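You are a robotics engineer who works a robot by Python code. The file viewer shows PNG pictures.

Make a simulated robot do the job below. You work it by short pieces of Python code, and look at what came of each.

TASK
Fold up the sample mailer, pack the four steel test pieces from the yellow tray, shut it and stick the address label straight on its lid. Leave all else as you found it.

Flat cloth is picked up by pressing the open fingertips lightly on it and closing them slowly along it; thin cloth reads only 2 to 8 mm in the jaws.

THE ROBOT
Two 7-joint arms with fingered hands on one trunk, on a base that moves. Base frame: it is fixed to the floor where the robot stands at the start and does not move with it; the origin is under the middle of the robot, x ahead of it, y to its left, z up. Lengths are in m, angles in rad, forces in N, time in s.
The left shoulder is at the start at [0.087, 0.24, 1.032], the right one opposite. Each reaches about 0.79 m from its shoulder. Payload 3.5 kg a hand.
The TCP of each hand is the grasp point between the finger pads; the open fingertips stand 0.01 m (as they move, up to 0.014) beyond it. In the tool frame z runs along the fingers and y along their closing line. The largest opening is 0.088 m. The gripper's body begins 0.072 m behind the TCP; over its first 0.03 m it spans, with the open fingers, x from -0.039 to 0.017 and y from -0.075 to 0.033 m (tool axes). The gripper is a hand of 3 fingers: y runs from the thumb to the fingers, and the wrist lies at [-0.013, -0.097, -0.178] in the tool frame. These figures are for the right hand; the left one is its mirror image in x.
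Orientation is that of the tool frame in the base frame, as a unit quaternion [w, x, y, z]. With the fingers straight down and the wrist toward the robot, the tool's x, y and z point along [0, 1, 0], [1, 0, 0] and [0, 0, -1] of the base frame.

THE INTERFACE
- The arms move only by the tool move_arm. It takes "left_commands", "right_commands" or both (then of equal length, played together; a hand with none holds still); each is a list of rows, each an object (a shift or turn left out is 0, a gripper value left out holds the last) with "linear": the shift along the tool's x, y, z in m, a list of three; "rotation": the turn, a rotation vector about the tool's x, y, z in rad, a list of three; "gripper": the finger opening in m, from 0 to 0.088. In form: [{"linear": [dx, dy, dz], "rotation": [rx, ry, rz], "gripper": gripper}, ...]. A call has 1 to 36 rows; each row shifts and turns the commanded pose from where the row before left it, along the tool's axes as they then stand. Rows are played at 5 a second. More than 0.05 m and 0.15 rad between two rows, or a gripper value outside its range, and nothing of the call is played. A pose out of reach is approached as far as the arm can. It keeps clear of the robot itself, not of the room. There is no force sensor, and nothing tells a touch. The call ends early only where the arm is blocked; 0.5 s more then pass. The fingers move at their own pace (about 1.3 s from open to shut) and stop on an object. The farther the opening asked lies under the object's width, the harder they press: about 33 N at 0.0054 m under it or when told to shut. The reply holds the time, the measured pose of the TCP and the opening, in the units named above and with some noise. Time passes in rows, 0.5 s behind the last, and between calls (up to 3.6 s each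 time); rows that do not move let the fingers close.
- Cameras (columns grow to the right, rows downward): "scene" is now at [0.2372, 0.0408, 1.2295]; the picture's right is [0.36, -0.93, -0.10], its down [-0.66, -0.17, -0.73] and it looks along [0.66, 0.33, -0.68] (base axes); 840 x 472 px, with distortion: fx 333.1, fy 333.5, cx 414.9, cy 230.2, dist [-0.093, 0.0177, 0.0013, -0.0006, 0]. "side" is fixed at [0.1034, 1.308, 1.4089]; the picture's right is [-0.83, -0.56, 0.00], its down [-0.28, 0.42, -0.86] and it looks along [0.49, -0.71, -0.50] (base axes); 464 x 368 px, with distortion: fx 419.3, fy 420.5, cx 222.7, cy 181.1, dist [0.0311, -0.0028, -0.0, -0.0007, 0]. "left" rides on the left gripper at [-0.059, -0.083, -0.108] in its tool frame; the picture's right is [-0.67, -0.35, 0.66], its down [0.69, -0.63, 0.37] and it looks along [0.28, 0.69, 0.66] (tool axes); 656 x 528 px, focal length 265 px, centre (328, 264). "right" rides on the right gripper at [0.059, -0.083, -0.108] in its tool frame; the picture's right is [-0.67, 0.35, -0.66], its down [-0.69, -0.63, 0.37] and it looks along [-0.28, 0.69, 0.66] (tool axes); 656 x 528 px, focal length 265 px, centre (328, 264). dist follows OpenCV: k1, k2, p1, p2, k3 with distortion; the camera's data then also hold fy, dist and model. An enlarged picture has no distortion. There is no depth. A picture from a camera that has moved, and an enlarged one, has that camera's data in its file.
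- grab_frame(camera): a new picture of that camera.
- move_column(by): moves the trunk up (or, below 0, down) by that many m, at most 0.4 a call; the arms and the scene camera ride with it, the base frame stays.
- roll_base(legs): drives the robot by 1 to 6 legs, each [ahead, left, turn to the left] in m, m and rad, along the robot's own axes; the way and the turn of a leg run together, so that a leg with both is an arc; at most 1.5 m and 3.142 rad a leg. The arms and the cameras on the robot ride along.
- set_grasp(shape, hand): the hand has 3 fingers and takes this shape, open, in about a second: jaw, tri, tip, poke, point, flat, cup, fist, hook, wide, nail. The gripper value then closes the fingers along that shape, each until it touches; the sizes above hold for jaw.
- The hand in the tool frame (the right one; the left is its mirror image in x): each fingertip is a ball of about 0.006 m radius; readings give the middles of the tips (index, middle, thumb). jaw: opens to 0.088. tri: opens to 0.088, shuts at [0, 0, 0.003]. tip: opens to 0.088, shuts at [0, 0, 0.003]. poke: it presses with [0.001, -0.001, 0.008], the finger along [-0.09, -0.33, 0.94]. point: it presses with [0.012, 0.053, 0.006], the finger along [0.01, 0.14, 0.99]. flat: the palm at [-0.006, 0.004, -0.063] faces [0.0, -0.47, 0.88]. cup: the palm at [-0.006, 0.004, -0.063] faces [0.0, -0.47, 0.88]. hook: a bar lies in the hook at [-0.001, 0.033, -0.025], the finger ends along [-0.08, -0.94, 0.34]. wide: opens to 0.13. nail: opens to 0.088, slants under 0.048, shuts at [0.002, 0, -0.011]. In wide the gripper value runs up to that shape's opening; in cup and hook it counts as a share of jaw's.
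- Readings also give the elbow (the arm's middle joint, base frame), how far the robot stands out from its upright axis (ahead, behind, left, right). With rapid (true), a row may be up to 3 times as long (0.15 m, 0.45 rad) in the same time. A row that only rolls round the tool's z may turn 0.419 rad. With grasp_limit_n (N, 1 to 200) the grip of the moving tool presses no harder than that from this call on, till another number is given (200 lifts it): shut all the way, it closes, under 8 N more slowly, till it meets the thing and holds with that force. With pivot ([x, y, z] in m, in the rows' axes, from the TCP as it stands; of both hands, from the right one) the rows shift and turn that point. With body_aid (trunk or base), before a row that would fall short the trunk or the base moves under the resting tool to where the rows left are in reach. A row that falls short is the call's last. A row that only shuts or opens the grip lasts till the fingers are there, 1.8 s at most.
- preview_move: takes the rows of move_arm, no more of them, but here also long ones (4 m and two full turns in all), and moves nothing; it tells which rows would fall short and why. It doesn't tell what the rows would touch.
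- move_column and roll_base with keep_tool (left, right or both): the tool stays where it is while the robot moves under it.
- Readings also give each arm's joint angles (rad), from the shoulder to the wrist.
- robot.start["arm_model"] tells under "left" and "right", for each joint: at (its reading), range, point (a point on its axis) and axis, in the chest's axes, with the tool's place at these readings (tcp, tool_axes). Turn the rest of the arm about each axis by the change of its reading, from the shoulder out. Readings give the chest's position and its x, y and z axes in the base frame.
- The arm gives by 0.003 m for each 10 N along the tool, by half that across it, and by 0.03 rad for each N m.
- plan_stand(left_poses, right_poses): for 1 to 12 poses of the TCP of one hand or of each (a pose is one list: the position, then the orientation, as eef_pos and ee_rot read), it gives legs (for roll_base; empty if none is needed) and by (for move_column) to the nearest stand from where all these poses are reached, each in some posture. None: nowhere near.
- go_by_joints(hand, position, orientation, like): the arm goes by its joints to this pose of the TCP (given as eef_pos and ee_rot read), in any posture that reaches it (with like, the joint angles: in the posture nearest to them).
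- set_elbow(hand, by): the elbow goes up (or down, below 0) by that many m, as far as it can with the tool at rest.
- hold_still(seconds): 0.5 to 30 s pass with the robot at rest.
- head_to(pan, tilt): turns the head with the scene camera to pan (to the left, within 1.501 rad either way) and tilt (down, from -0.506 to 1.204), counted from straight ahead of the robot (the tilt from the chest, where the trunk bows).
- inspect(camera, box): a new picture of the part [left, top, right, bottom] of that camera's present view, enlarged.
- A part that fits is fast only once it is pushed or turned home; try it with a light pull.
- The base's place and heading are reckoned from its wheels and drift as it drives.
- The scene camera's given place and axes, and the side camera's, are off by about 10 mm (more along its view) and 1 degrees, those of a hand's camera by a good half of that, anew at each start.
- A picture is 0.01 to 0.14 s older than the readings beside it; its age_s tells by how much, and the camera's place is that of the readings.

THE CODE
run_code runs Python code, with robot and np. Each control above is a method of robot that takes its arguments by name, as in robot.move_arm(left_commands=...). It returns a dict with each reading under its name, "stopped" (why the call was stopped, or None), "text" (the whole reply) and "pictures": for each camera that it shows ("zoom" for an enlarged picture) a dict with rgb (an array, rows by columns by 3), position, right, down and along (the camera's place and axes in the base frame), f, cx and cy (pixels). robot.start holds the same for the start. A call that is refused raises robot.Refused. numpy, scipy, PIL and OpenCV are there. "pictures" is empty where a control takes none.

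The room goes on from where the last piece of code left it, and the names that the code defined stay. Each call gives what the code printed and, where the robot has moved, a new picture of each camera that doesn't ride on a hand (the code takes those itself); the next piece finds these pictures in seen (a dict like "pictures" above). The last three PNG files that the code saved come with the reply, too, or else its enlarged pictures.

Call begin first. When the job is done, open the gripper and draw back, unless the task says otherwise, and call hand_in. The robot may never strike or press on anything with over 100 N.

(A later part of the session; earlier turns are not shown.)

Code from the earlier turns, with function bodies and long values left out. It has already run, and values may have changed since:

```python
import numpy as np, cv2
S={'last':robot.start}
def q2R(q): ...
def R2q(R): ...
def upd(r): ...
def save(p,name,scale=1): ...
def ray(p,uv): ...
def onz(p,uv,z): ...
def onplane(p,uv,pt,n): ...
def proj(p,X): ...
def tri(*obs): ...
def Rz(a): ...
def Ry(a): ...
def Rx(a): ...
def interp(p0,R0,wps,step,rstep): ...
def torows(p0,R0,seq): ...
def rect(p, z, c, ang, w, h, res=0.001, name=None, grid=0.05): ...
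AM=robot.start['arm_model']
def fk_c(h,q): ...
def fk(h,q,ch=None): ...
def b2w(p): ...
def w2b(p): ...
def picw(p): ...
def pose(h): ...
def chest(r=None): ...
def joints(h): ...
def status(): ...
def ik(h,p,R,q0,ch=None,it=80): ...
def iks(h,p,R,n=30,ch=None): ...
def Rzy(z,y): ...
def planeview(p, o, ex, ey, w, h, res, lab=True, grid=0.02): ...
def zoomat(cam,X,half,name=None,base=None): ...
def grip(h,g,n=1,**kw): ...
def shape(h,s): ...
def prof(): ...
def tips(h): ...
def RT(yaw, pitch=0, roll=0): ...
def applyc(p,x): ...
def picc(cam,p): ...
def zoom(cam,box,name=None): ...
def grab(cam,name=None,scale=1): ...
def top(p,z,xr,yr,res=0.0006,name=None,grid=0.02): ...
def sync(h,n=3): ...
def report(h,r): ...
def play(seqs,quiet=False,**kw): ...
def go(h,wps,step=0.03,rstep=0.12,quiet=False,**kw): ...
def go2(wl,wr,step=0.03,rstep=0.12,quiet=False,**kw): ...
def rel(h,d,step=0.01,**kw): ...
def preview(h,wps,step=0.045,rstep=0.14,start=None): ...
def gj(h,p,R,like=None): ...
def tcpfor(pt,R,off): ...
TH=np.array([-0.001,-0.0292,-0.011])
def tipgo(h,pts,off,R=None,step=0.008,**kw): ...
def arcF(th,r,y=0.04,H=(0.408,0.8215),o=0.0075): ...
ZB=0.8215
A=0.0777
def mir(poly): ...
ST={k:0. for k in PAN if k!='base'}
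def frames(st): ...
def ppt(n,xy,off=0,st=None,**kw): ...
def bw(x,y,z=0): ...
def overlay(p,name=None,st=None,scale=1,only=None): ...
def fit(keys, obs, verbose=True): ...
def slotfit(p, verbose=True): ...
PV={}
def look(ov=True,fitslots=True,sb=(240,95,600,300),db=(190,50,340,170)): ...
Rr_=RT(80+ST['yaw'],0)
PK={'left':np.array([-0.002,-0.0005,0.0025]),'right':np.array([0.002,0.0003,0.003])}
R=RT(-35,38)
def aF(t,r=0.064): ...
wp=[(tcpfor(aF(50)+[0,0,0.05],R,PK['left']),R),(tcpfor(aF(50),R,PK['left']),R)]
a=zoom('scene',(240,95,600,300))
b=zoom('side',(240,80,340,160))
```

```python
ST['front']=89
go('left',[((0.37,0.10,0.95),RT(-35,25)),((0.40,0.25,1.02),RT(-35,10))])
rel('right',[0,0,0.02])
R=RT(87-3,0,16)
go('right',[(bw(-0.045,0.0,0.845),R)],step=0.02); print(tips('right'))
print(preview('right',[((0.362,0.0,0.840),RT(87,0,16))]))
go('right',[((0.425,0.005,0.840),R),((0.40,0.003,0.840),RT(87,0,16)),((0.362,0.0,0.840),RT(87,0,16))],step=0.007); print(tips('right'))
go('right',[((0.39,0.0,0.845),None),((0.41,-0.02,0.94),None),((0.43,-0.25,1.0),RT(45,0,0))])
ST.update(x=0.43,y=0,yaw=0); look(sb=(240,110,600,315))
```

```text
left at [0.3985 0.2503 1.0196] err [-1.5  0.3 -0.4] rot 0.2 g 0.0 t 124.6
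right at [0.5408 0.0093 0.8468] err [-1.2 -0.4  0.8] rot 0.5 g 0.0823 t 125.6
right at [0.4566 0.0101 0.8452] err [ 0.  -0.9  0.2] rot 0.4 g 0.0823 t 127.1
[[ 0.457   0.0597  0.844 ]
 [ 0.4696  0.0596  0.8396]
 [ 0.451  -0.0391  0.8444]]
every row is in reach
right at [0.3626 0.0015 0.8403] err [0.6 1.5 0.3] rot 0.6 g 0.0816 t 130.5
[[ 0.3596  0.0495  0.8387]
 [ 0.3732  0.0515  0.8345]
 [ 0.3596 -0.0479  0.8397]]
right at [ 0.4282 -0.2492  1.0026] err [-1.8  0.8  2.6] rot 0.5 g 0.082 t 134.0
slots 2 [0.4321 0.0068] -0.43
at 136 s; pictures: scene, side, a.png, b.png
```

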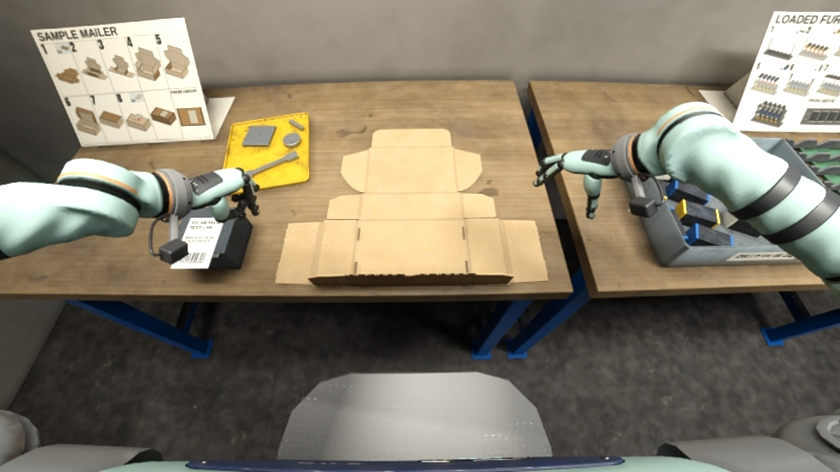

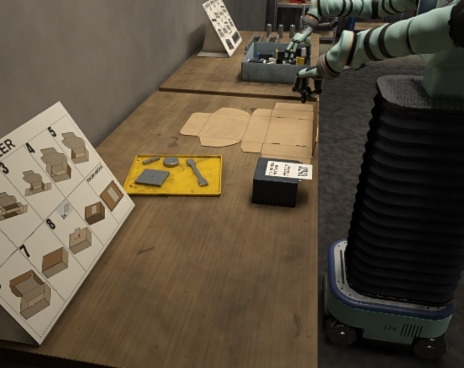

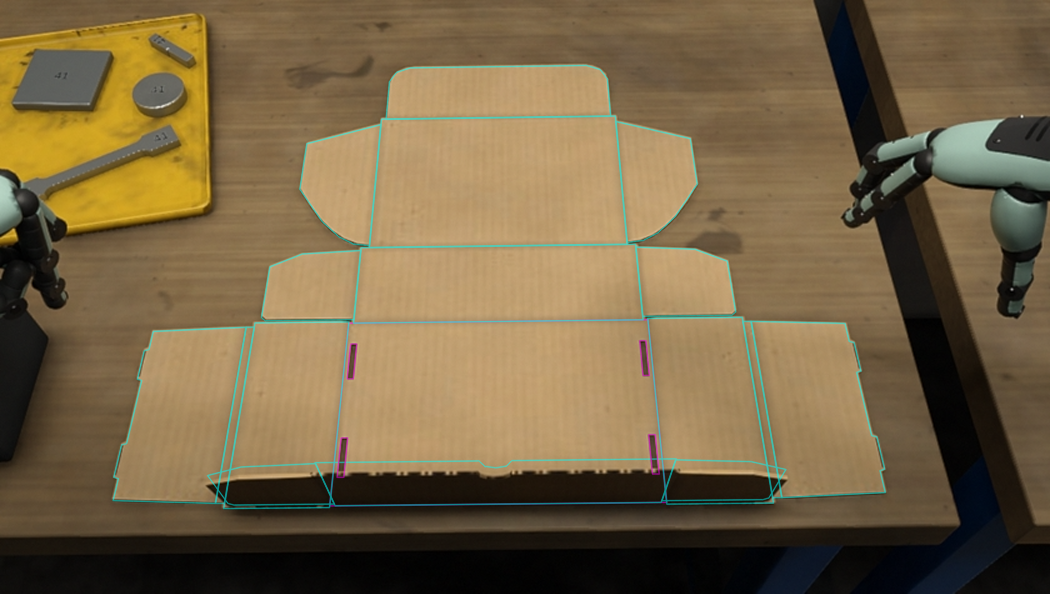

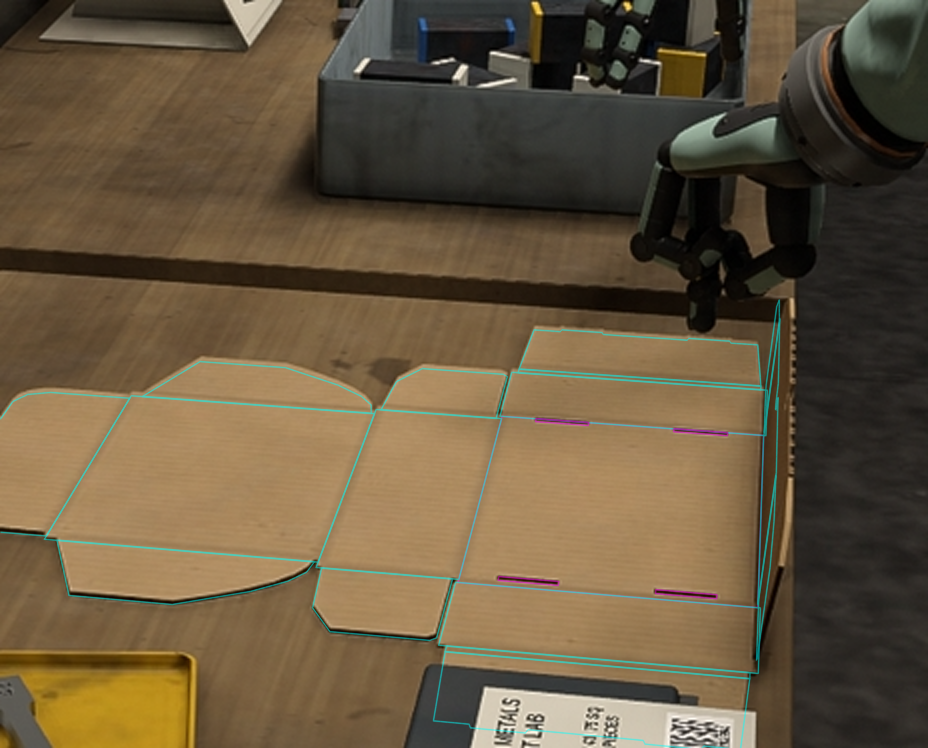

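```python
fit(['front'],[(PV['b'],'feL',(-.133,.1895),(781/2,568/2))])
b1=zoom('side',(270,90,340,146))
upd(robot.hold_still(seconds=25))
b2=zoom('side',(270,90,340,146))
save(np.hstack([overlay(b1,only=['front','feL','feR']),overlay(b2,only=['front','feL','feR'])]),'a.png',1.3)
def chestat(z,dx=0):
    f=(z-1.039)/(1.247-1.039); x=0.055+f*(-0.017-0.055); pit=16.5+f*(2.8-16.5)
    return np.array([x+dx,0,z]),Ry(pit)
def bestik(h,p,R,ch=None,n=14):
    o=iks(h,p,R,n,ch)
    return (round(o[0][0],2),o[0][1].round(2),o[0][2][3].round(2)) if o else None
NT={'left':np.array([-0.001,-0.0292,-0.011]),'right':np.array([0.001,-0.0292,-0.011])}
P=ppt('dfR',(.205,-.172))
print(P)
for z in(1.247,1.15,1.05):
    for dx in (0,0.06):
        R=RT(70,5); print(z,dx,bestik('right',tcpfor(P,R,NT['right']),R,chestat(z,dx)))
```

```text
{'front': 83.0767} res mm [-0.   0.1]
[ 0.6358 -0.1667  0.8215]
1.247 0 None
1.247 0.06 (np.float64(0.19), array([ 1.1 ,  0.29, -1.07,  0.22, -1.3 ,  1.1 ,  1.27]), array([ 0.37, -0.25,  1.11]))
1.15 0 (np.float64(0.63), array([ 1.45,  0.6 , -1.68,  0.67, -0.73,  0.94,  1.52]), array([ 0.36, -0.31,  1.09]))
1.15 0.06 (np.float64(1.02), array([ 0.94,  0.62, -0.61,  1.19,  1.8 , -1.28, -0.51]), array([ 0.36, -0.36,  0.99]))
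1.05 0 (np.float64(0.84), array([ 1.23,  0.73, -0.61,  1.2 , -2.02,  1.44,  1.97]), array([ 0.36, -0.36,  0.94]))
1.05 0.06 (np.float64(0.8), array([ 1.32,  1.05, -1.03,  1.57,  2.06, -1.03, -0.31]), array([ 0.4 , -0.43,  1.  ]))
at 164 s; pictures: scene, side, a.png
```

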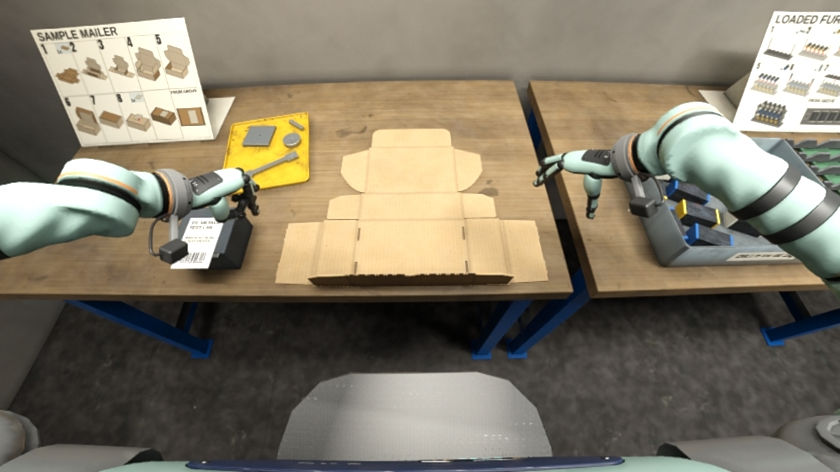

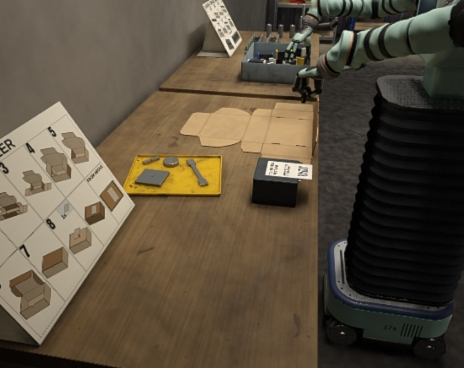

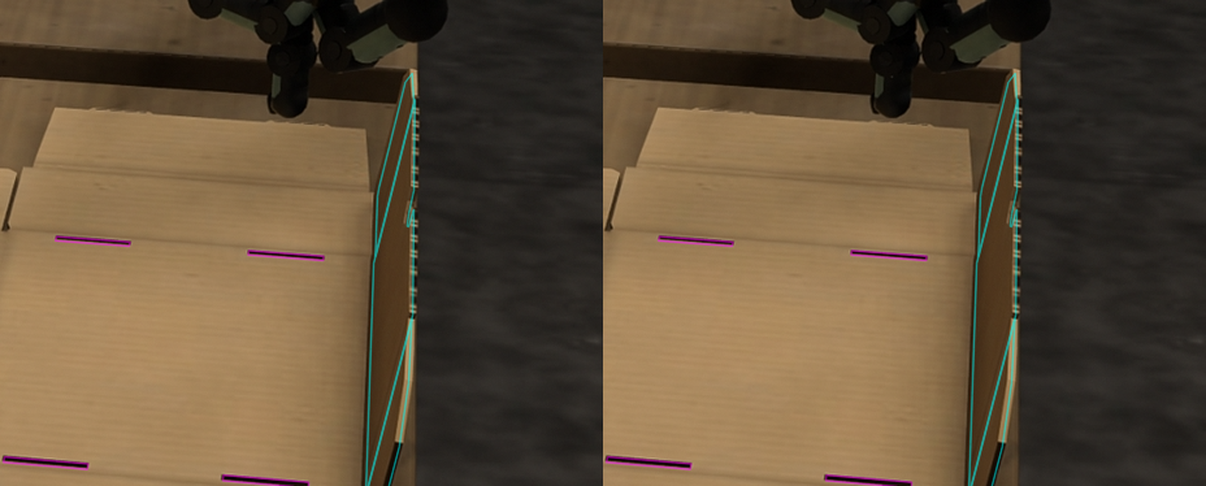

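```python
FA=np.array([0,0.714,0.70]); FA/=np.linalg.norm(FA); FN=np.array([0,-FA[2],FA[1]])
def Ran(a,n):
    a=np.array(a,float);a/=np.linalg.norm(a);n=np.array(n,float);n-=a*(a@n);n/=np.linalg.norm(n)
    return np.array([np.cross(a,n),a,n]).T@np.array([np.cross(FA,FN),FA,FN])
FT={'right':np.array([0.0,0.082,-0.0155]),'left':np.array([0.0,0.082,-0.0155])}
def backpose(th,phi,psi,r=0.092,y=-0.088,off=0.0085):
    t=np.radians(th); Y=Rz(ST['yaw']); e=Y@np.array([np.cos(t),0,np.sin(t)]); n=Y@np.array([-np.sin(t),0,np.cos(t)]); u=Y@np.array([0,1.,0])
    a=np.cos(np.radians(psi))*u-np.sin(np.radians(psi))*e
    a2=np.cos(np.radians(phi))*a+np.sin(np.radians(phi))*n
    R=Ran(a2,n); P=bw(A,y,ZB)+r*e-off*n
    return tcpfor(P,R,FT['right']),R
def pathcheck(h,poses,ch=None,n=25,show=3):
    lim=np.array(AM[h]['range']); res=[]
    for m,q,_ in iks(h,*poses[0],n,ch):
        qs=[q]; ok=True
        for p,R in poses[1:]:
            q,ok=ik(h,p,R,q,ch)
            if not ok: break
            qs.append(q)
        Q=np.array(qs); res.append((len(qs),np.minimum(Q-lim[:,0],lim[:,1]-Q).min(),Q))
    res.sort(key=lambda x:(-x[0],-x[1]))
    for l,m,Q in res[:show]: print('  n',l,'/',len(poses),'margin',round(m,2),Q[0].round(2),Q[-1].round(2),'el',fk(h,Q[0],ch)[2][3].round(2))
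    return res
path=[backpose(t,np.interp(t,[20,60,90,135],[-15,-3,10,10]),np.interp(t,[20,60,135],[0,8,10])) for t in range(20,136,10)]
for z,dx in((1.15,0),(1.08,0),(1.15,0.06),(1.08,0.06)):
    print(z,dx); pathcheck('right',path,chestat(z,dx))
```

```text
1.15 0
  n 12 / 12 margin 0.19 [ 1.42  0.75 -2.01  0.92 -2.07 -1.46  0.88] [ 1.42  1.12 -1.91  1.6  -2.67 -1.03 -1.1 ] el [ 0.34 -0.36  1.09]
  n 12 / 12 margin 0.05 [ 1.58  0.62 -2.51  0.92  0.6   1.68  2.95] [ 1.59  1.05 -2.2   1.59  0.15  1.1   1.28] el [ 0.36 -0.32  1.12]
  n 12 / 12 margin 0.05 [ 1.58  0.62 -2.52  0.92  0.6   1.69  2.95] [ 1.6   1.05 -2.2   1.59  0.16  1.1   1.27] el [ 0.36 -0.32  1.12]
1.08 0
  n 12 / 12 margin 0.05 [ 1.43  1.05 -1.61  1.32 -2.53 -1.16  0.98] [ 1.58  1.34 -1.83  1.86 -2.81 -0.95 -0.95] el [ 0.33 -0.42  1.05]
  n 12 / 12 margin 0.05 [ 0.86  0.72 -0.42  1.3   2.67 -1.38  1.76] [ 0.52  0.5   0.04  1.83  2.43 -2.    0.53] el [ 0.29 -0.4   0.9 ]
  n 12 / 12 margin 0.05 [ 0.87  0.76 -0.49  1.3   2.72 -1.35  1.71] [ 0.52  0.5   0.04  1.83  2.43 -2.    0.53] el [ 0.29 -0.4   0.91]
1.15 0.06
  n 12 / 12 margin 0.08 [ 0.66  0.7  -0.53  1.31  2.71 -1.33  1.55] [ 0.28  0.52 -0.08  1.82  2.35 -1.86  0.25] el [ 0.29 -0.4   0.95]
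  n 12 / 12 margin 0.06 [ 1.66  0.76 -2.51  1.31  0.64  1.53  2.78] [ 1.55  1.18 -2.17  1.84  0.15  0.92  1.26] el [ 0.42 -0.35  1.15]
  n 12 / 12 margin 0.05 [ 0.6   0.13  0.3   1.3   2.21 -2.09  2.1 ] [ 0.33  0.03  0.33  1.82  2.62 -2.81  0.91] el [ 0.28 -0.27  0.89]
1.08 0.06
  n 12 / 12 margin 0.09 [ 0.67  0.81 -0.4   1.61  2.62 -1.24  1.77] [ 0.35  0.55  0.04  2.06  2.42 -1.91  0.53] el [ 0.3  -0.43  0.89]
  n 12 / 12 margin 0.05 [ 0.73 -0.03  0.54  1.61  2.32 -2.48  2.61] [ 0.42  0.12  0.33  2.06  2.74 -2.73  1.14] el [ 0.31 -0.22  0.81]
  n 12 / 12 margin 0.05 [ 1.2   1.19 -1.33  1.63 -2.8  -0.95  0.99] [ 1.62  1.46 -1.95  2.09 -2.81 -0.81 -1.1 ] el [ 0.35 -0.47  1.03]
at 164 s; pictures: none, as the robot has not moved
```

```python
go2([((0.40,0.12,1.08),RT(-50,0))],[((0.43,-0.20,1.08),RT(45,0,0))])
a=zoom('scene',(590,110,840,290),'a.png'); b=zoom('side',(230,20,330,100),'b.png')
c=zoom('scene',(150,190,290,280)); d=zoom('side',(240,145,325,213)); save(np.hstack([c['rgb'],cv2.resize(d['rgb'],(int(464*c['rgb'].shape[0]/d['rgb'].shape[0]),c['rgb'].shape[0]))]),'c.png'); print(c['rgb'].shape,d['rgb'].shape)
```

```text
left at [0.3994 0.1187 1.078 ] err [-0.6 -1.3 -2. ] rot 0.3 g 0.0 t 168.2
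right at [ 0.4301 -0.1975  1.0815] err [0.1 2.5 1.5] rot 0.4 g 0.082 t 168.2
(475, 840, 3) (374, 464, 3)
at 171 s; pictures: scene, side, a.png, b.png, c.png
```

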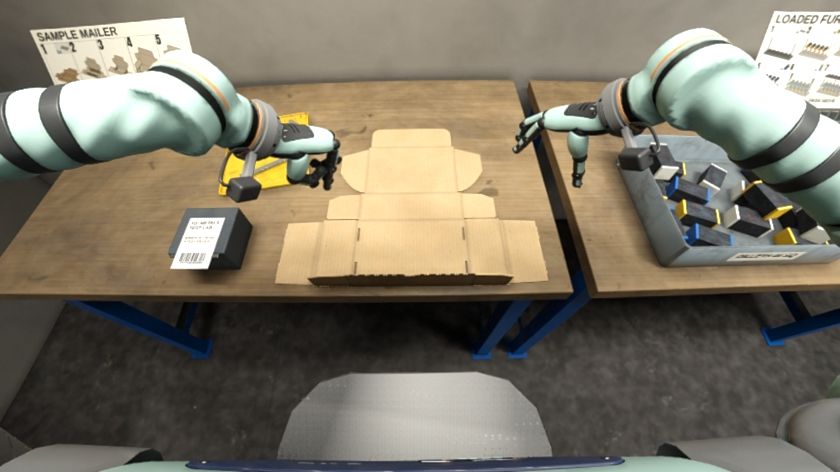

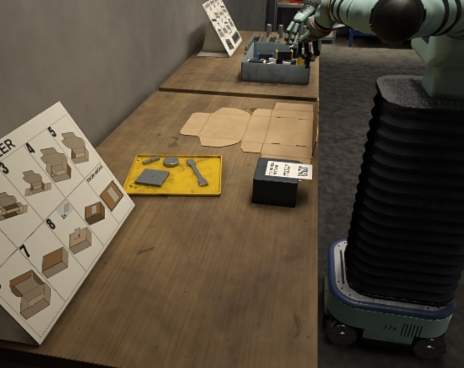

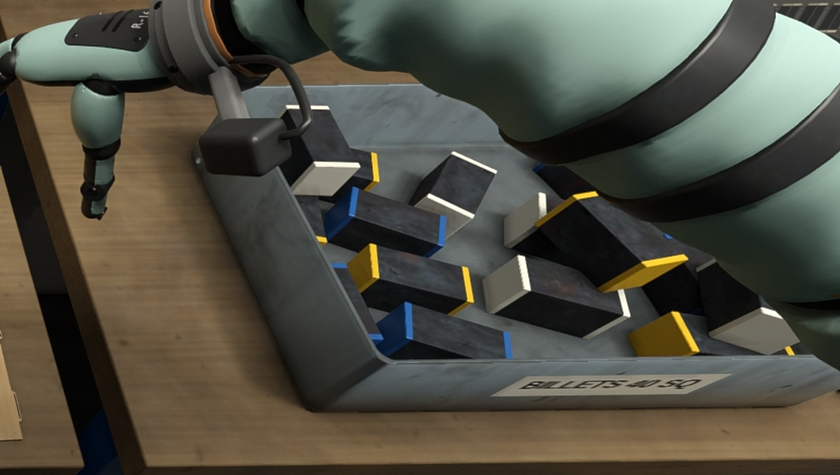

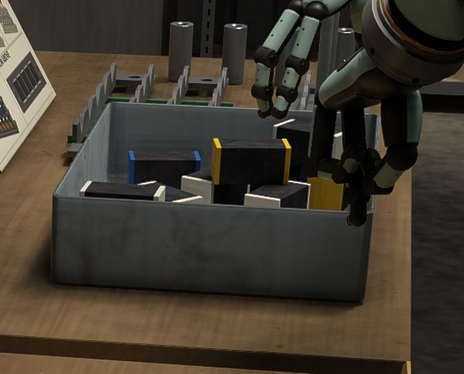

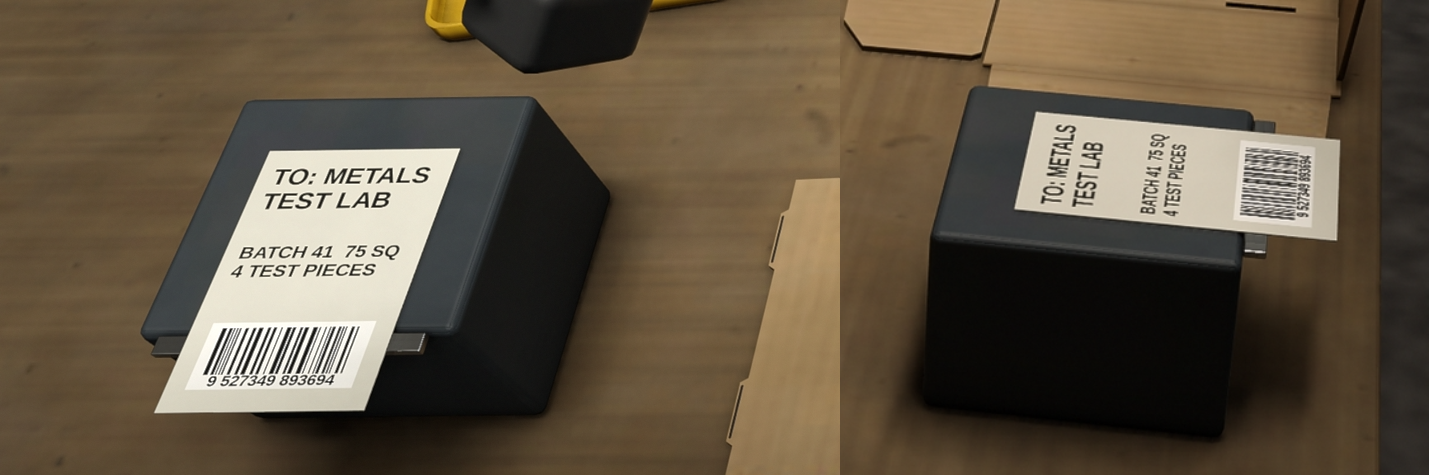

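```python
print('bin rim corner',tri((a,(385,357)),(b,(372,212))), onz(a,(308,408),0.82), onz(b,(55,283),0.82))
k=374/475
def dd(u,v): return ((u-840)*k,v*k)
LAB={}
for n,u1,u2 in(('FL',(269.5,150.5),(1015,209)),('FR',(460.5,148.5),(1037,111.5)),('NL',(155,412.5),(1337,240.5)),('NR',(363.5,410),(1340,139.5)),('box near right',(459,330),(1250,111)),('box far right',(531,97),(975,87)),('box near left',(141,332),(1243,265))):
    LAB[n]=tri((c,u1),(d,dd(*u2))); print(n,LAB[n])
r=upd(robot.move_column(by=-0.1,keep_tool='both')); status(); report('left',r); report('right',r)
```

```text
bin rim corner (array([ 0.3802, -0.5189,  0.9117]), [0.0016186773630185317, 0.0016186773630187255]) [ 0.3829 -0.5208  0.82  ] [ 0.6826 -0.5345  0.82  ]
FL (array([0.476 , 0.4593, 0.8954]), [0.00016961971501450963, 0.0001696197150142739])
FR (array([0.4753, 0.383 , 0.8954]), [8.031059850875531e-05, 8.031059850880172e-05])
NL (array([0.3622, 0.4599, 0.8949]), [0.00010059997264077752, 0.0001005999726410025])
NR (array([0.3616, 0.384 , 0.8952]), [0.000183848251148271, 0.00018384825114821276])
box near right (array([0.3954, 0.3612, 0.8922]), [0.00016190776655512448, 0.00016190776655515283])
box far right (array([0.5013, 0.3631, 0.8935]), [0.0002673253656328409, 0.0002673253656332221])
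box near left (array([0.395 , 0.4797, 0.8933]), [0.0010050138287554103, 0.0010050138287554487])
left [0.3981 0.1196 1.0782] z [ 0.  0. -1.] y [ 0.64 -0.76 -0.  ] g 0.0 poke j [ 1.62  1.38 -1.05  2.32  1.95 -1.24  0.88] el [0.25 0.47 1.23]
right [ 0.429  -0.1968  1.0823] z [-0.   -0.01 -1.  ] y [ 0.71  0.7  -0.01] g 0.082 jaw j [ 1.07  1.36 -0.44  2.2   2.07 -1.58  0.78] el [ 0.22 -0.5   1.16]
t 175.6 chest [ 0.0159 -0.0003  1.1474] base [0.2759, -0.107, 0.412] stopped None
left at [0.3981 0.1196 1.0782] err [-1.9 -0.4 -1.8] rot 0.3 g 0.0 t 175.6
right at [ 0.429  -0.1968  1.0823] err [-1.   3.2  2.3] rot 0.4 g 0.082 t 175.6
at 176 s; pictures: scene, side
```

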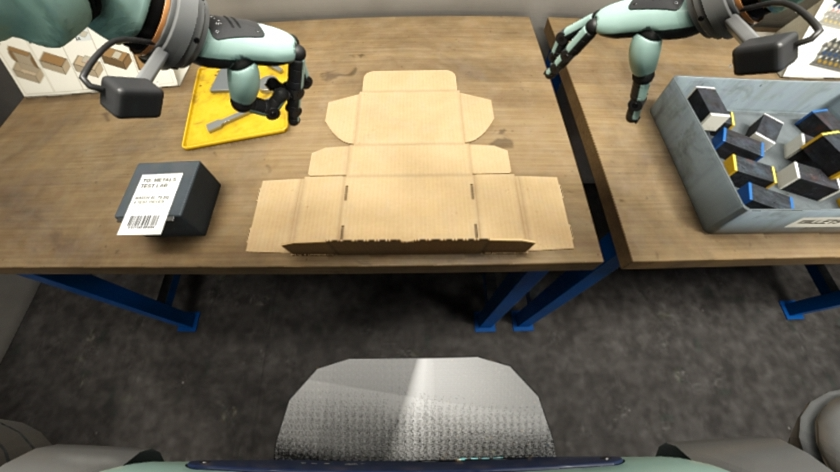

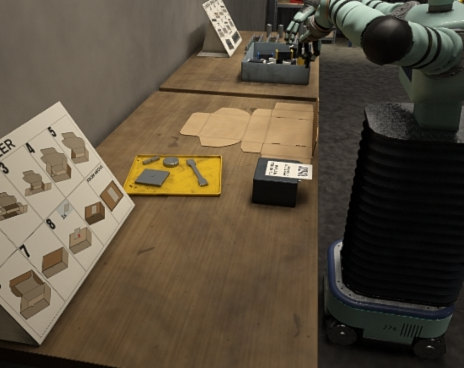

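```python
r=upd(robot.head_to(pan=0,tilt=0.8))
shape('left','jaw'); shape('right','flat'); print(S['last']['right_fingertips'])
p0,R0=backpose(20,-15,0)
pre=p0+np.array([-0.005,-0.105,0.0]); hi=pre+np.array([-0.02,0.03,0.16])
path=[(hi,R0),(pre+[0,0,0.08],R0),(pre,R0)]+[backpose(t,np.interp(t,[20,60,90,135],[-15,-3,10,10]),np.interp(t,[20,60,135],[0,8,10])) for t in range(20,136,10)]
res=pathcheck('right',path,None,n=40,show=6)
Q=res[0][2]
for i in (0,2,3,8,-1): print(Q[i].round(2)); print(fk('right',Q[i])[2][3:].round(3))
```

```text
[[0.0099, 0.0799, -0.0189], [-0.0086, 0.0865, -0.0128], [0.0419, 0.0421, -0.0371]]
  n 15 / 15 margin 0.21 [ 1.73  1.18 -2.08  1.35 -2.16 -1.45  1.05] [ 1.42  1.11 -1.94  1.59 -2.65 -1.04 -1.11] el [ 0.29 -0.44  1.21]
  n 15 / 15 margin 0.17 [ 1.89  1.09 -2.39  1.34 -1.9  -1.57  0.97] [ 1.68  0.98 -2.37  1.58 -2.21 -1.17 -1.36] el [ 0.31 -0.41  1.24]
  n 15 / 15 margin 0.17 [ 1.89  1.09 -2.39  1.34 -1.9  -1.57  0.97] [ 1.68  0.97 -2.37  1.58 -2.21 -1.17 -1.36] el [ 0.31 -0.41  1.24]
  n 15 / 15 margin 0.1 [ 0.79  0.75 -0.14  1.33  2.7  -1.69  2.1 ] [ 0.46  0.26  0.15  1.57  2.35 -2.29  0.46] el [ 0.26 -0.41  0.99]
  n 15 / 15 margin 0.05 [ 1.55  1.23 -1.76  1.35 -2.4  -1.37  1.16] [ 1.3   1.14 -1.76  1.59 -2.81 -1.03 -0.99] el [ 0.28 -0.45  1.19]
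  n 15 / 15 margin 0.05 [ 1.22  1.21 -1.22  1.35 -2.78 -1.32  1.39] [ 1.3   1.14 -1.76  1.59 -2.81 -1.03 -0.99] el [ 0.27 -0.47  1.13]
[ 1.73  1.18 -2.08  1.35 -2.16 -1.45  1.05]
[[ 0.293 -0.437  1.215]
 [ 0.381 -0.437  1.175]
 [ 0.535 -0.388  1.068]
 [ 0.538 -0.333  1.062]]
[ 1.3   0.83 -1.98  0.7  -2.01 -1.81  1.11]
[[ 0.324 -0.385  1.075]
 [ 0.405 -0.412  1.031]
 [ 0.555 -0.418  0.908]
 [ 0.558 -0.363  0.902]]
[ 1.41  0.74 -2.03  0.92 -2.06 -1.47  0.89]
[[ 0.344 -0.355  1.092]
 [ 0.425 -0.356  1.04 ]
 [ 0.56  -0.313  0.908]
 [ 0.563 -0.258  0.902]]
[ 1.41  0.85 -1.95  1.05 -2.21 -1.66  0.15]
[[ 0.335 -0.38   1.107]
 [ 0.415 -0.377  1.055]
 [ 0.551 -0.323  0.927]
 [ 0.54  -0.269  0.923]]
[ 1.42  1.11 -1.94  1.59 -2.65 -1.04 -1.11]
[[ 0.296 -0.441  1.141]
 [ 0.363 -0.416  1.077]
 [ 0.462 -0.319  0.94 ]
 [ 0.454 -0.268  0.922]]
at 182 s; pictures: scene, side
```

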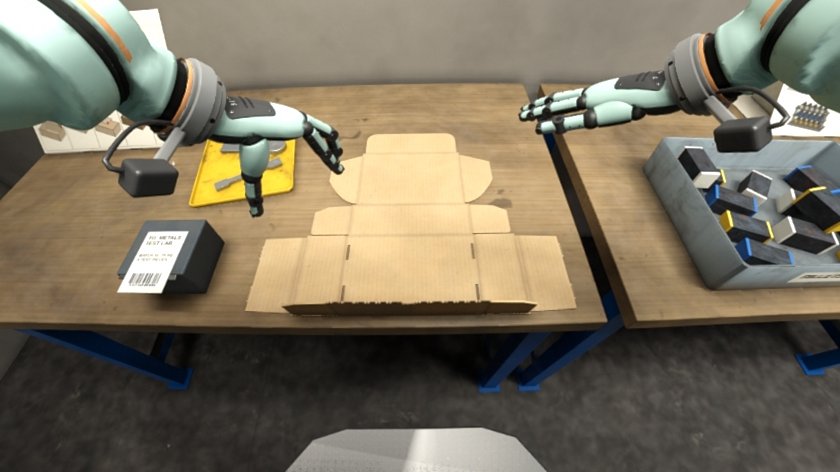

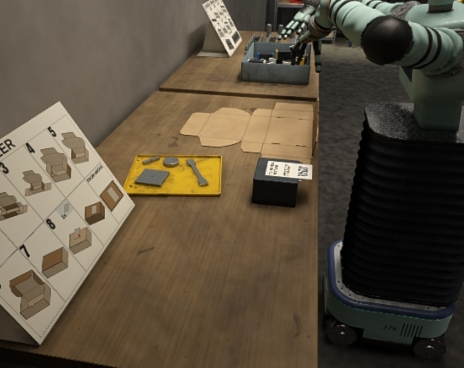

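```python
go('left',[((0.38,0.2,1.06),RT(-60,0))])
gj('right',hi+[0,0,0.03],R0,like=Q[0]); status()
print(preview('right',path,step=0.2,rstep=0.4))
print(tips('right'))
```

```text
left at [0.3791 0.1976 1.0578] err [-0.9 -2.4 -2.2] rot 0.2 g 0.0816 t 185.8
ik True [ 1.8   1.22 -2.08  1.37 -2.18 -1.44  1.11]
right at [ 0.547  -0.1858  1.1089] err [ 0.5 -0.2  0.2] rot 0.4 g 0.0 t 190.9
left [0.3792 0.1976 1.0577] z [ 0. -0. -1.] y [ 0.5  -0.86  0.  ] g 0.0816 jaw j [ 1.35  1.69 -0.96  2.34  2.19 -1.06  0.23] el [0.16 0.52 1.23]
right [ 0.547  -0.1858  1.1089] z [-0.16  0.86  0.48] y [ 0.3   0.51 -0.81] g 0.0 flat j [ 1.77  1.23 -2.05  1.38 -2.2  -1.43  1.11] el [ 0.28 -0.44  1.23]
t 190.9 chest [0.0147 0.0012 1.1496] base [0.276, -0.107, 0.412] stopped None
every row is in reach
[[ 0.5842 -0.1631  1.0356]
 [ 0.5668 -0.154   1.0265]
 [ 0.6    -0.1965  1.0623]]
at 192 s; pictures: scene, side
```

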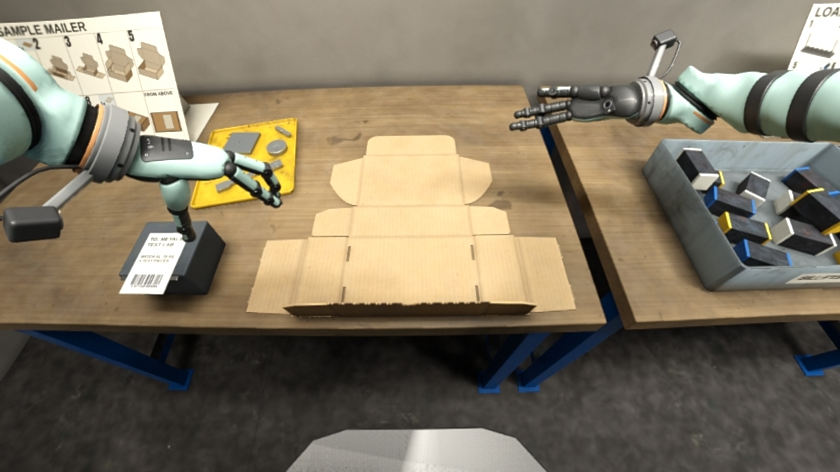

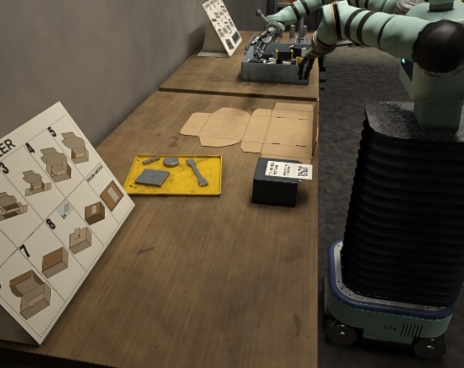

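```python
go('right',[(pre+[0,0,0.08],R0),(pre+[0,0,0.004],R0)],step=0.02); print(tips('right'))
RL=RT(-87,0); JO=np.array([-0.0027,0,0.0015])
def iF(t,r): return ppt('front',(-A-r,-0.015),0.0075,front=t)
go('left',[((0.38,0.0,0.97),RL),(tcpfor(iF(98,0.066)+[0,0,0.03],RL,JO),RL),(tcpfor(iF(95,0.066),RL,JO),RL)],step=0.025); print(tips('left'))
tipgo('left',[iF(t,np.interp(t,[50,85],[0.052,0.066])) for t in range(85,49,-5)],JO,step=0.005); print(tips('left'))
look(fitslots=False,sb=(220,110,680,370))
```

```text
right at [ 0.5669 -0.2158  0.9211] err [ 0.5 -0.2 -1.6] rot 0.4 g 0.0 t 196.2
[[ 0.6042 -0.1931  0.8478]
 [ 0.5867 -0.184   0.8387]
 [ 0.62   -0.2265  0.8745]]
left at [ 0.37   -0.0076  0.8863] err [-0.2 -0.1 -1.8] rot 0.2 g 0.0816 t 200.5
[[ 0.3669 -0.0558  0.8835]
 [ 0.3811 -0.0569  0.8826]
 [ 0.3678  0.0428  0.8851]]
left at [ 0.3283 -0.0087  0.8655] err [-1.  -1.5 -2.2] rot 0.1 g 0.0769 t 204.4
[[ 0.3252 -0.0569  0.8627]
 [ 0.3394 -0.058   0.8618]
 [ 0.3236  0.0363  0.8651]]
at 206 s; pictures: scene, side, a.png, b.png
```

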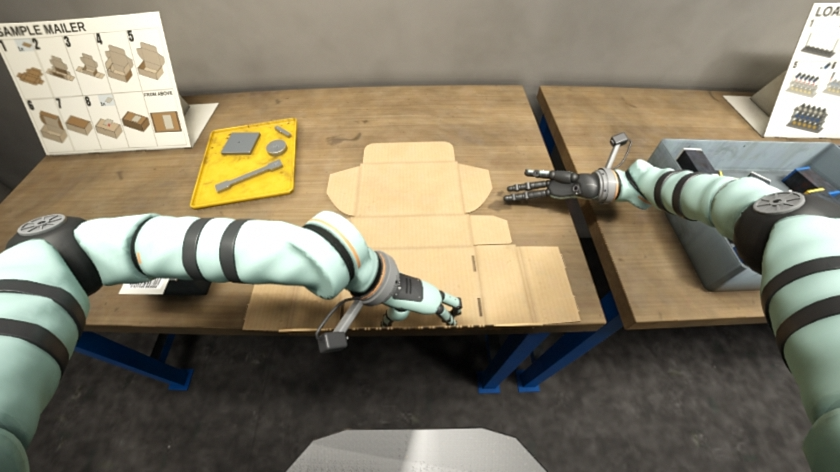

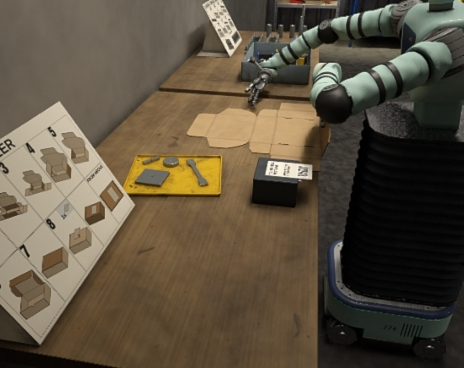

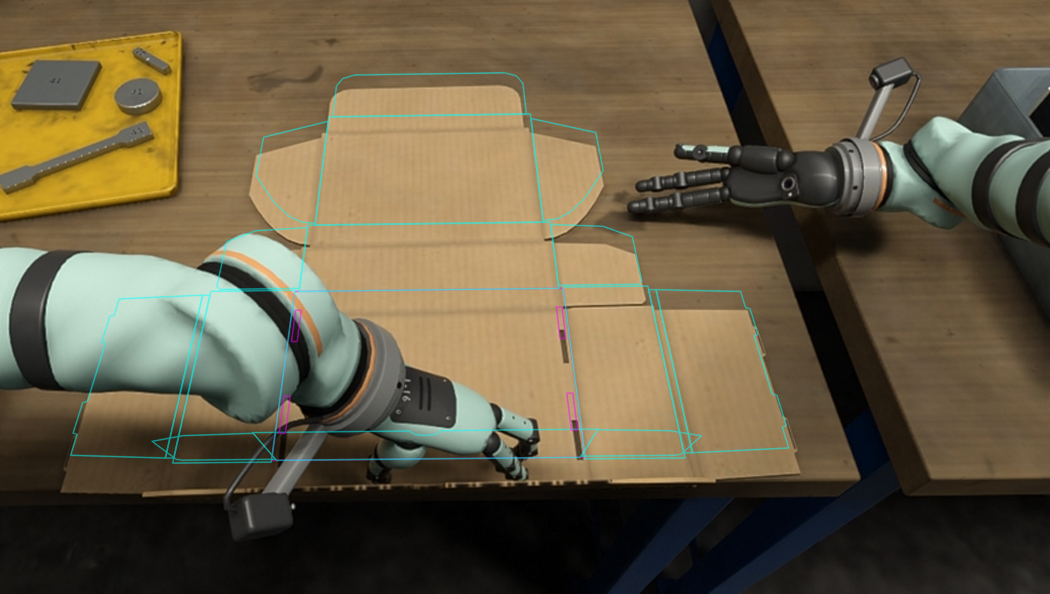

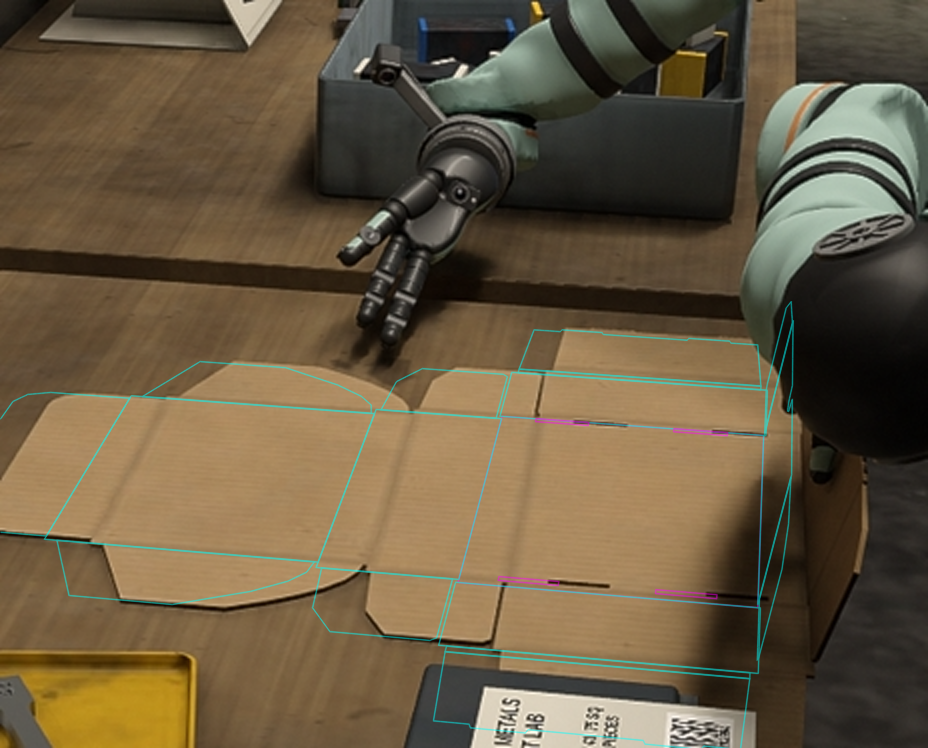

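```python
RL=RT(-87,0,-10)
print(preview('left',[((0.34,-0.008,0.86),RL),((0.338,-0.008,0.838),RL),((0.296,-0.008,0.838),RL),((0.298,-0.008,0.818),RL)]))
go('left',[((0.345,-0.008,0.866),None),((0.345,-0.008,0.839),RL),((0.297,-0.008,0.839),RL)],step=0.007); print(tips('left'))
ST['x']=0.364
look(sb=(220,130,680,390))
```

```text
every row is in reach
left at [ 0.2965 -0.009   0.8374] err [-0.5 -1.  -1.6] rot 0.2 g 0.0824 t 211.5
[[ 0.2949 -0.0593  0.8357]
 [ 0.3067 -0.0583  0.8322]
 [ 0.2937  0.0413  0.8369]]
slots 3 [0.3687 0.0062] 0.01
at 212 s; pictures: scene, side, a.png, b.png
```

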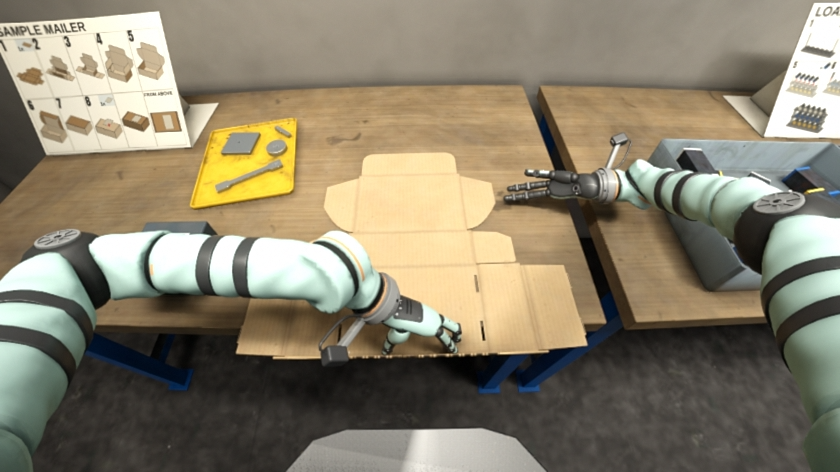

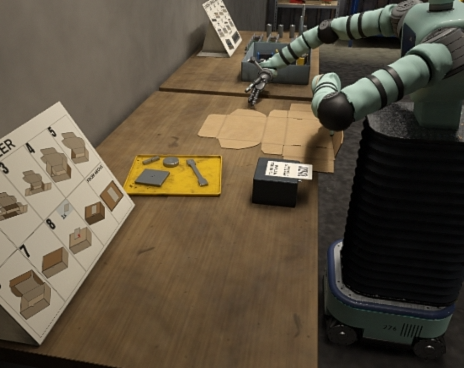

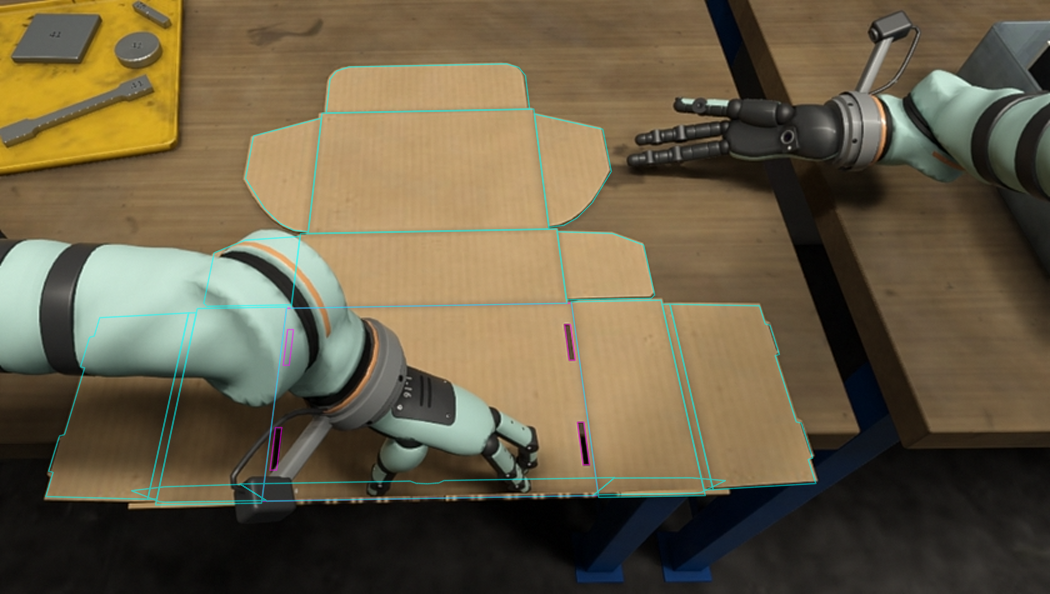

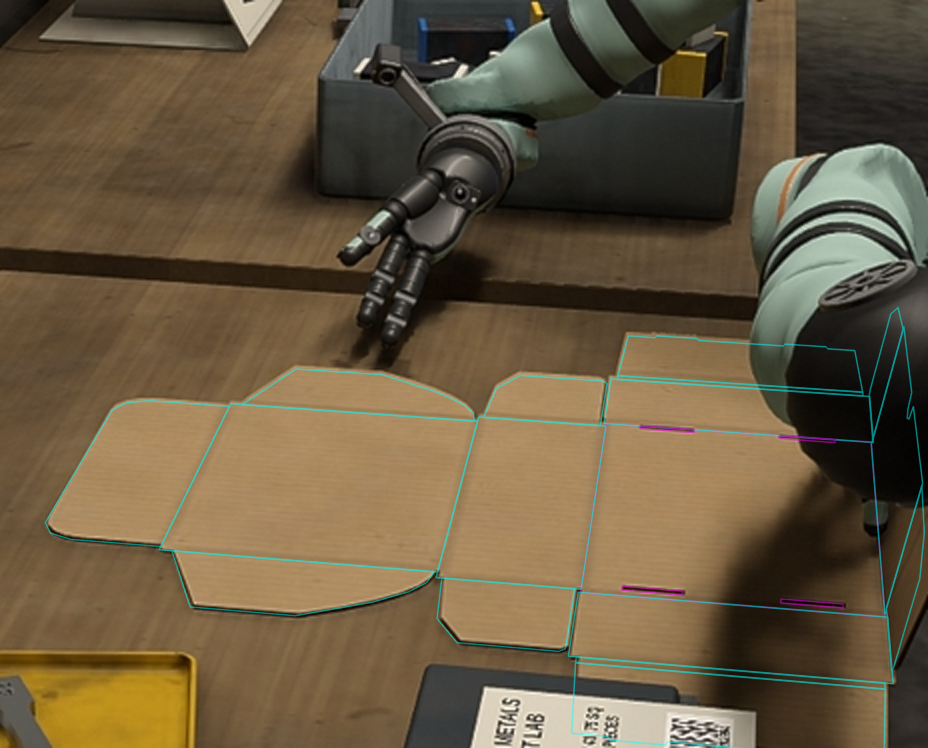

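```python
rel('right',[-0.06,-0.012,0],step=0.02)
rel('left',[0,0,-0.016],step=0.003); print(tips('left'),tips('right'))
PV['b']=b=zoom('side',(170,50,345,190)); overlay(b,'b.png',scale=2)
grab('right','a.png',1.4);
```

```text
right at [ 0.5061 -0.2277  0.9219] err [-0.4 -0.1 -0.8] rot 0.4 g 0.0 t 213.6
left at [ 0.2961 -0.0089  0.8228] err [-0.9 -0.9 -0.2] rot 0.4 g 0.0827 t 215.2
[[ 0.2946 -0.0593  0.8215]
 [ 0.3065 -0.0583  0.818 ]
 [ 0.2932  0.0414  0.8219]] [[ 0.5432 -0.2048  0.8487]
 [ 0.5257 -0.1957  0.8396]
 [ 0.559  -0.2383  0.8754]]
at 215 s; pictures: scene, side, b.png, a.png
```

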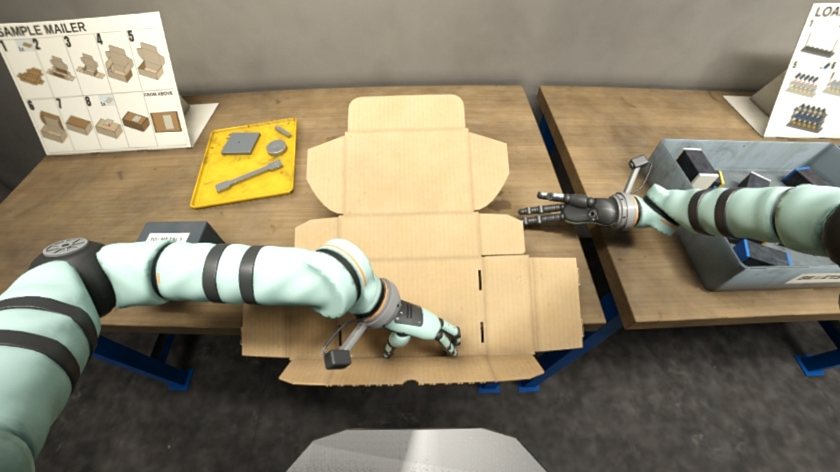

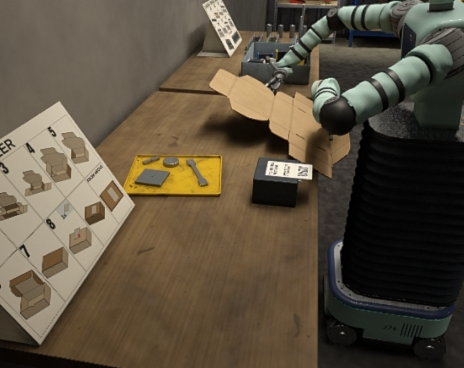

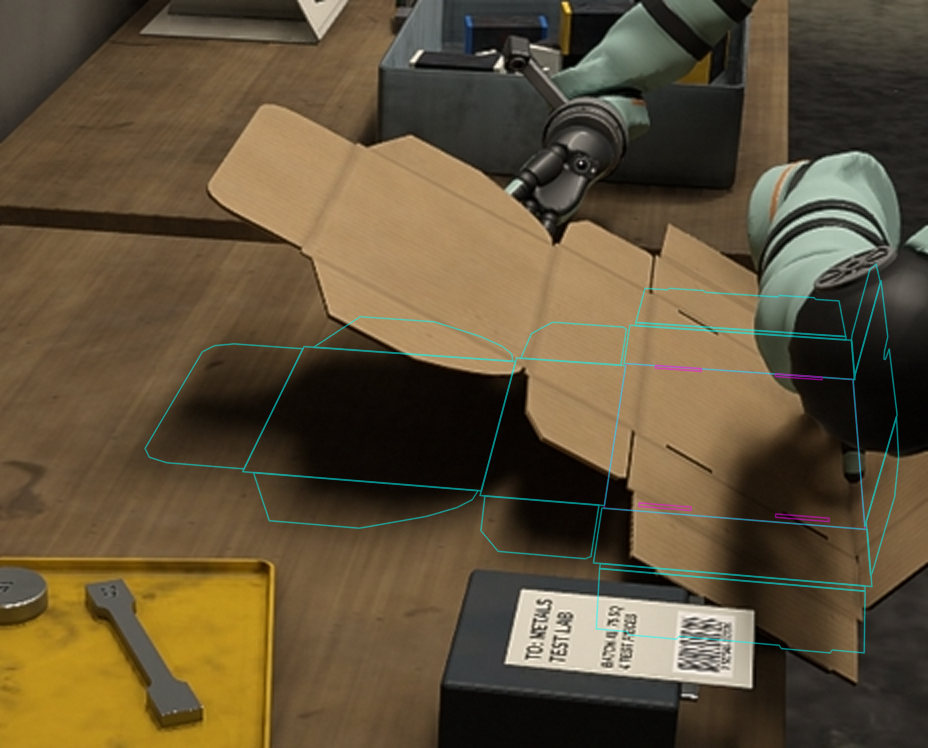

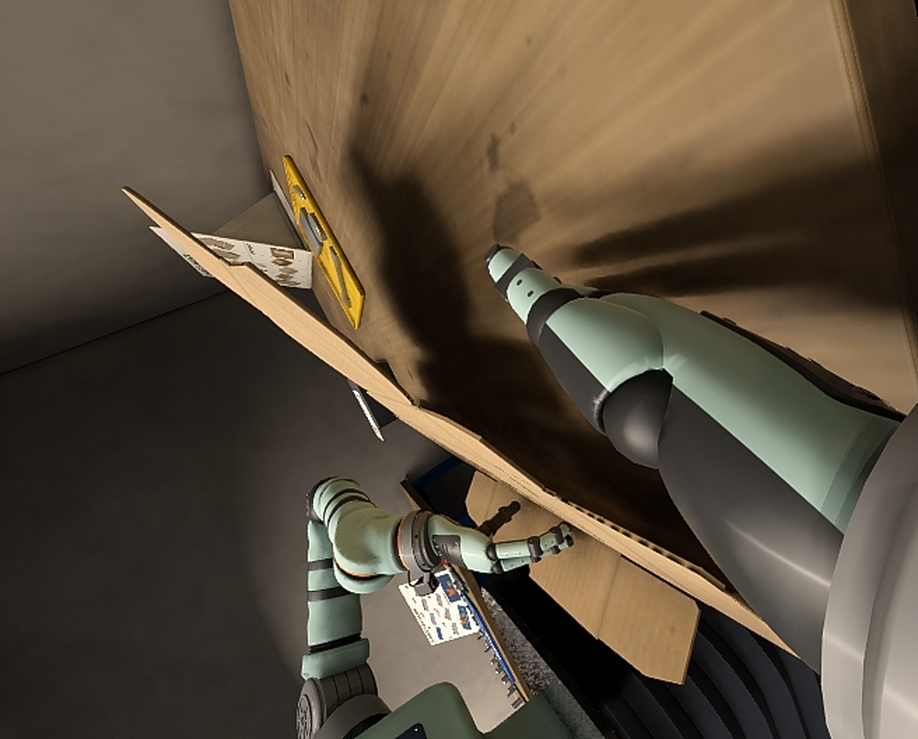

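```python
p0,R0=backpose(22,-15,0)
go('right',[(p0,R0)],step=0.02); print(tips('right'))
rel('left',[0,0,0.035],step=0.005)
look(fitslots=False,sb=(220,90,680,390),db=(170,50,345,190))
```

```text
right at [ 0.505  -0.1098  0.9219] err [-0.5  0.3  1. ] rot 0.5 g 0.0 t 217.0
[[ 0.5444 -0.0866  0.8499]
 [ 0.5272 -0.0777  0.8402]
 [ 0.5597 -0.1198  0.8771]]
left at [ 0.2975 -0.0084  0.8556] err [ 0.5 -0.4 -2.4] rot 0.3 g 0.082 t 218.6
at 219 s; pictures: scene, side, a.png, b.png
```

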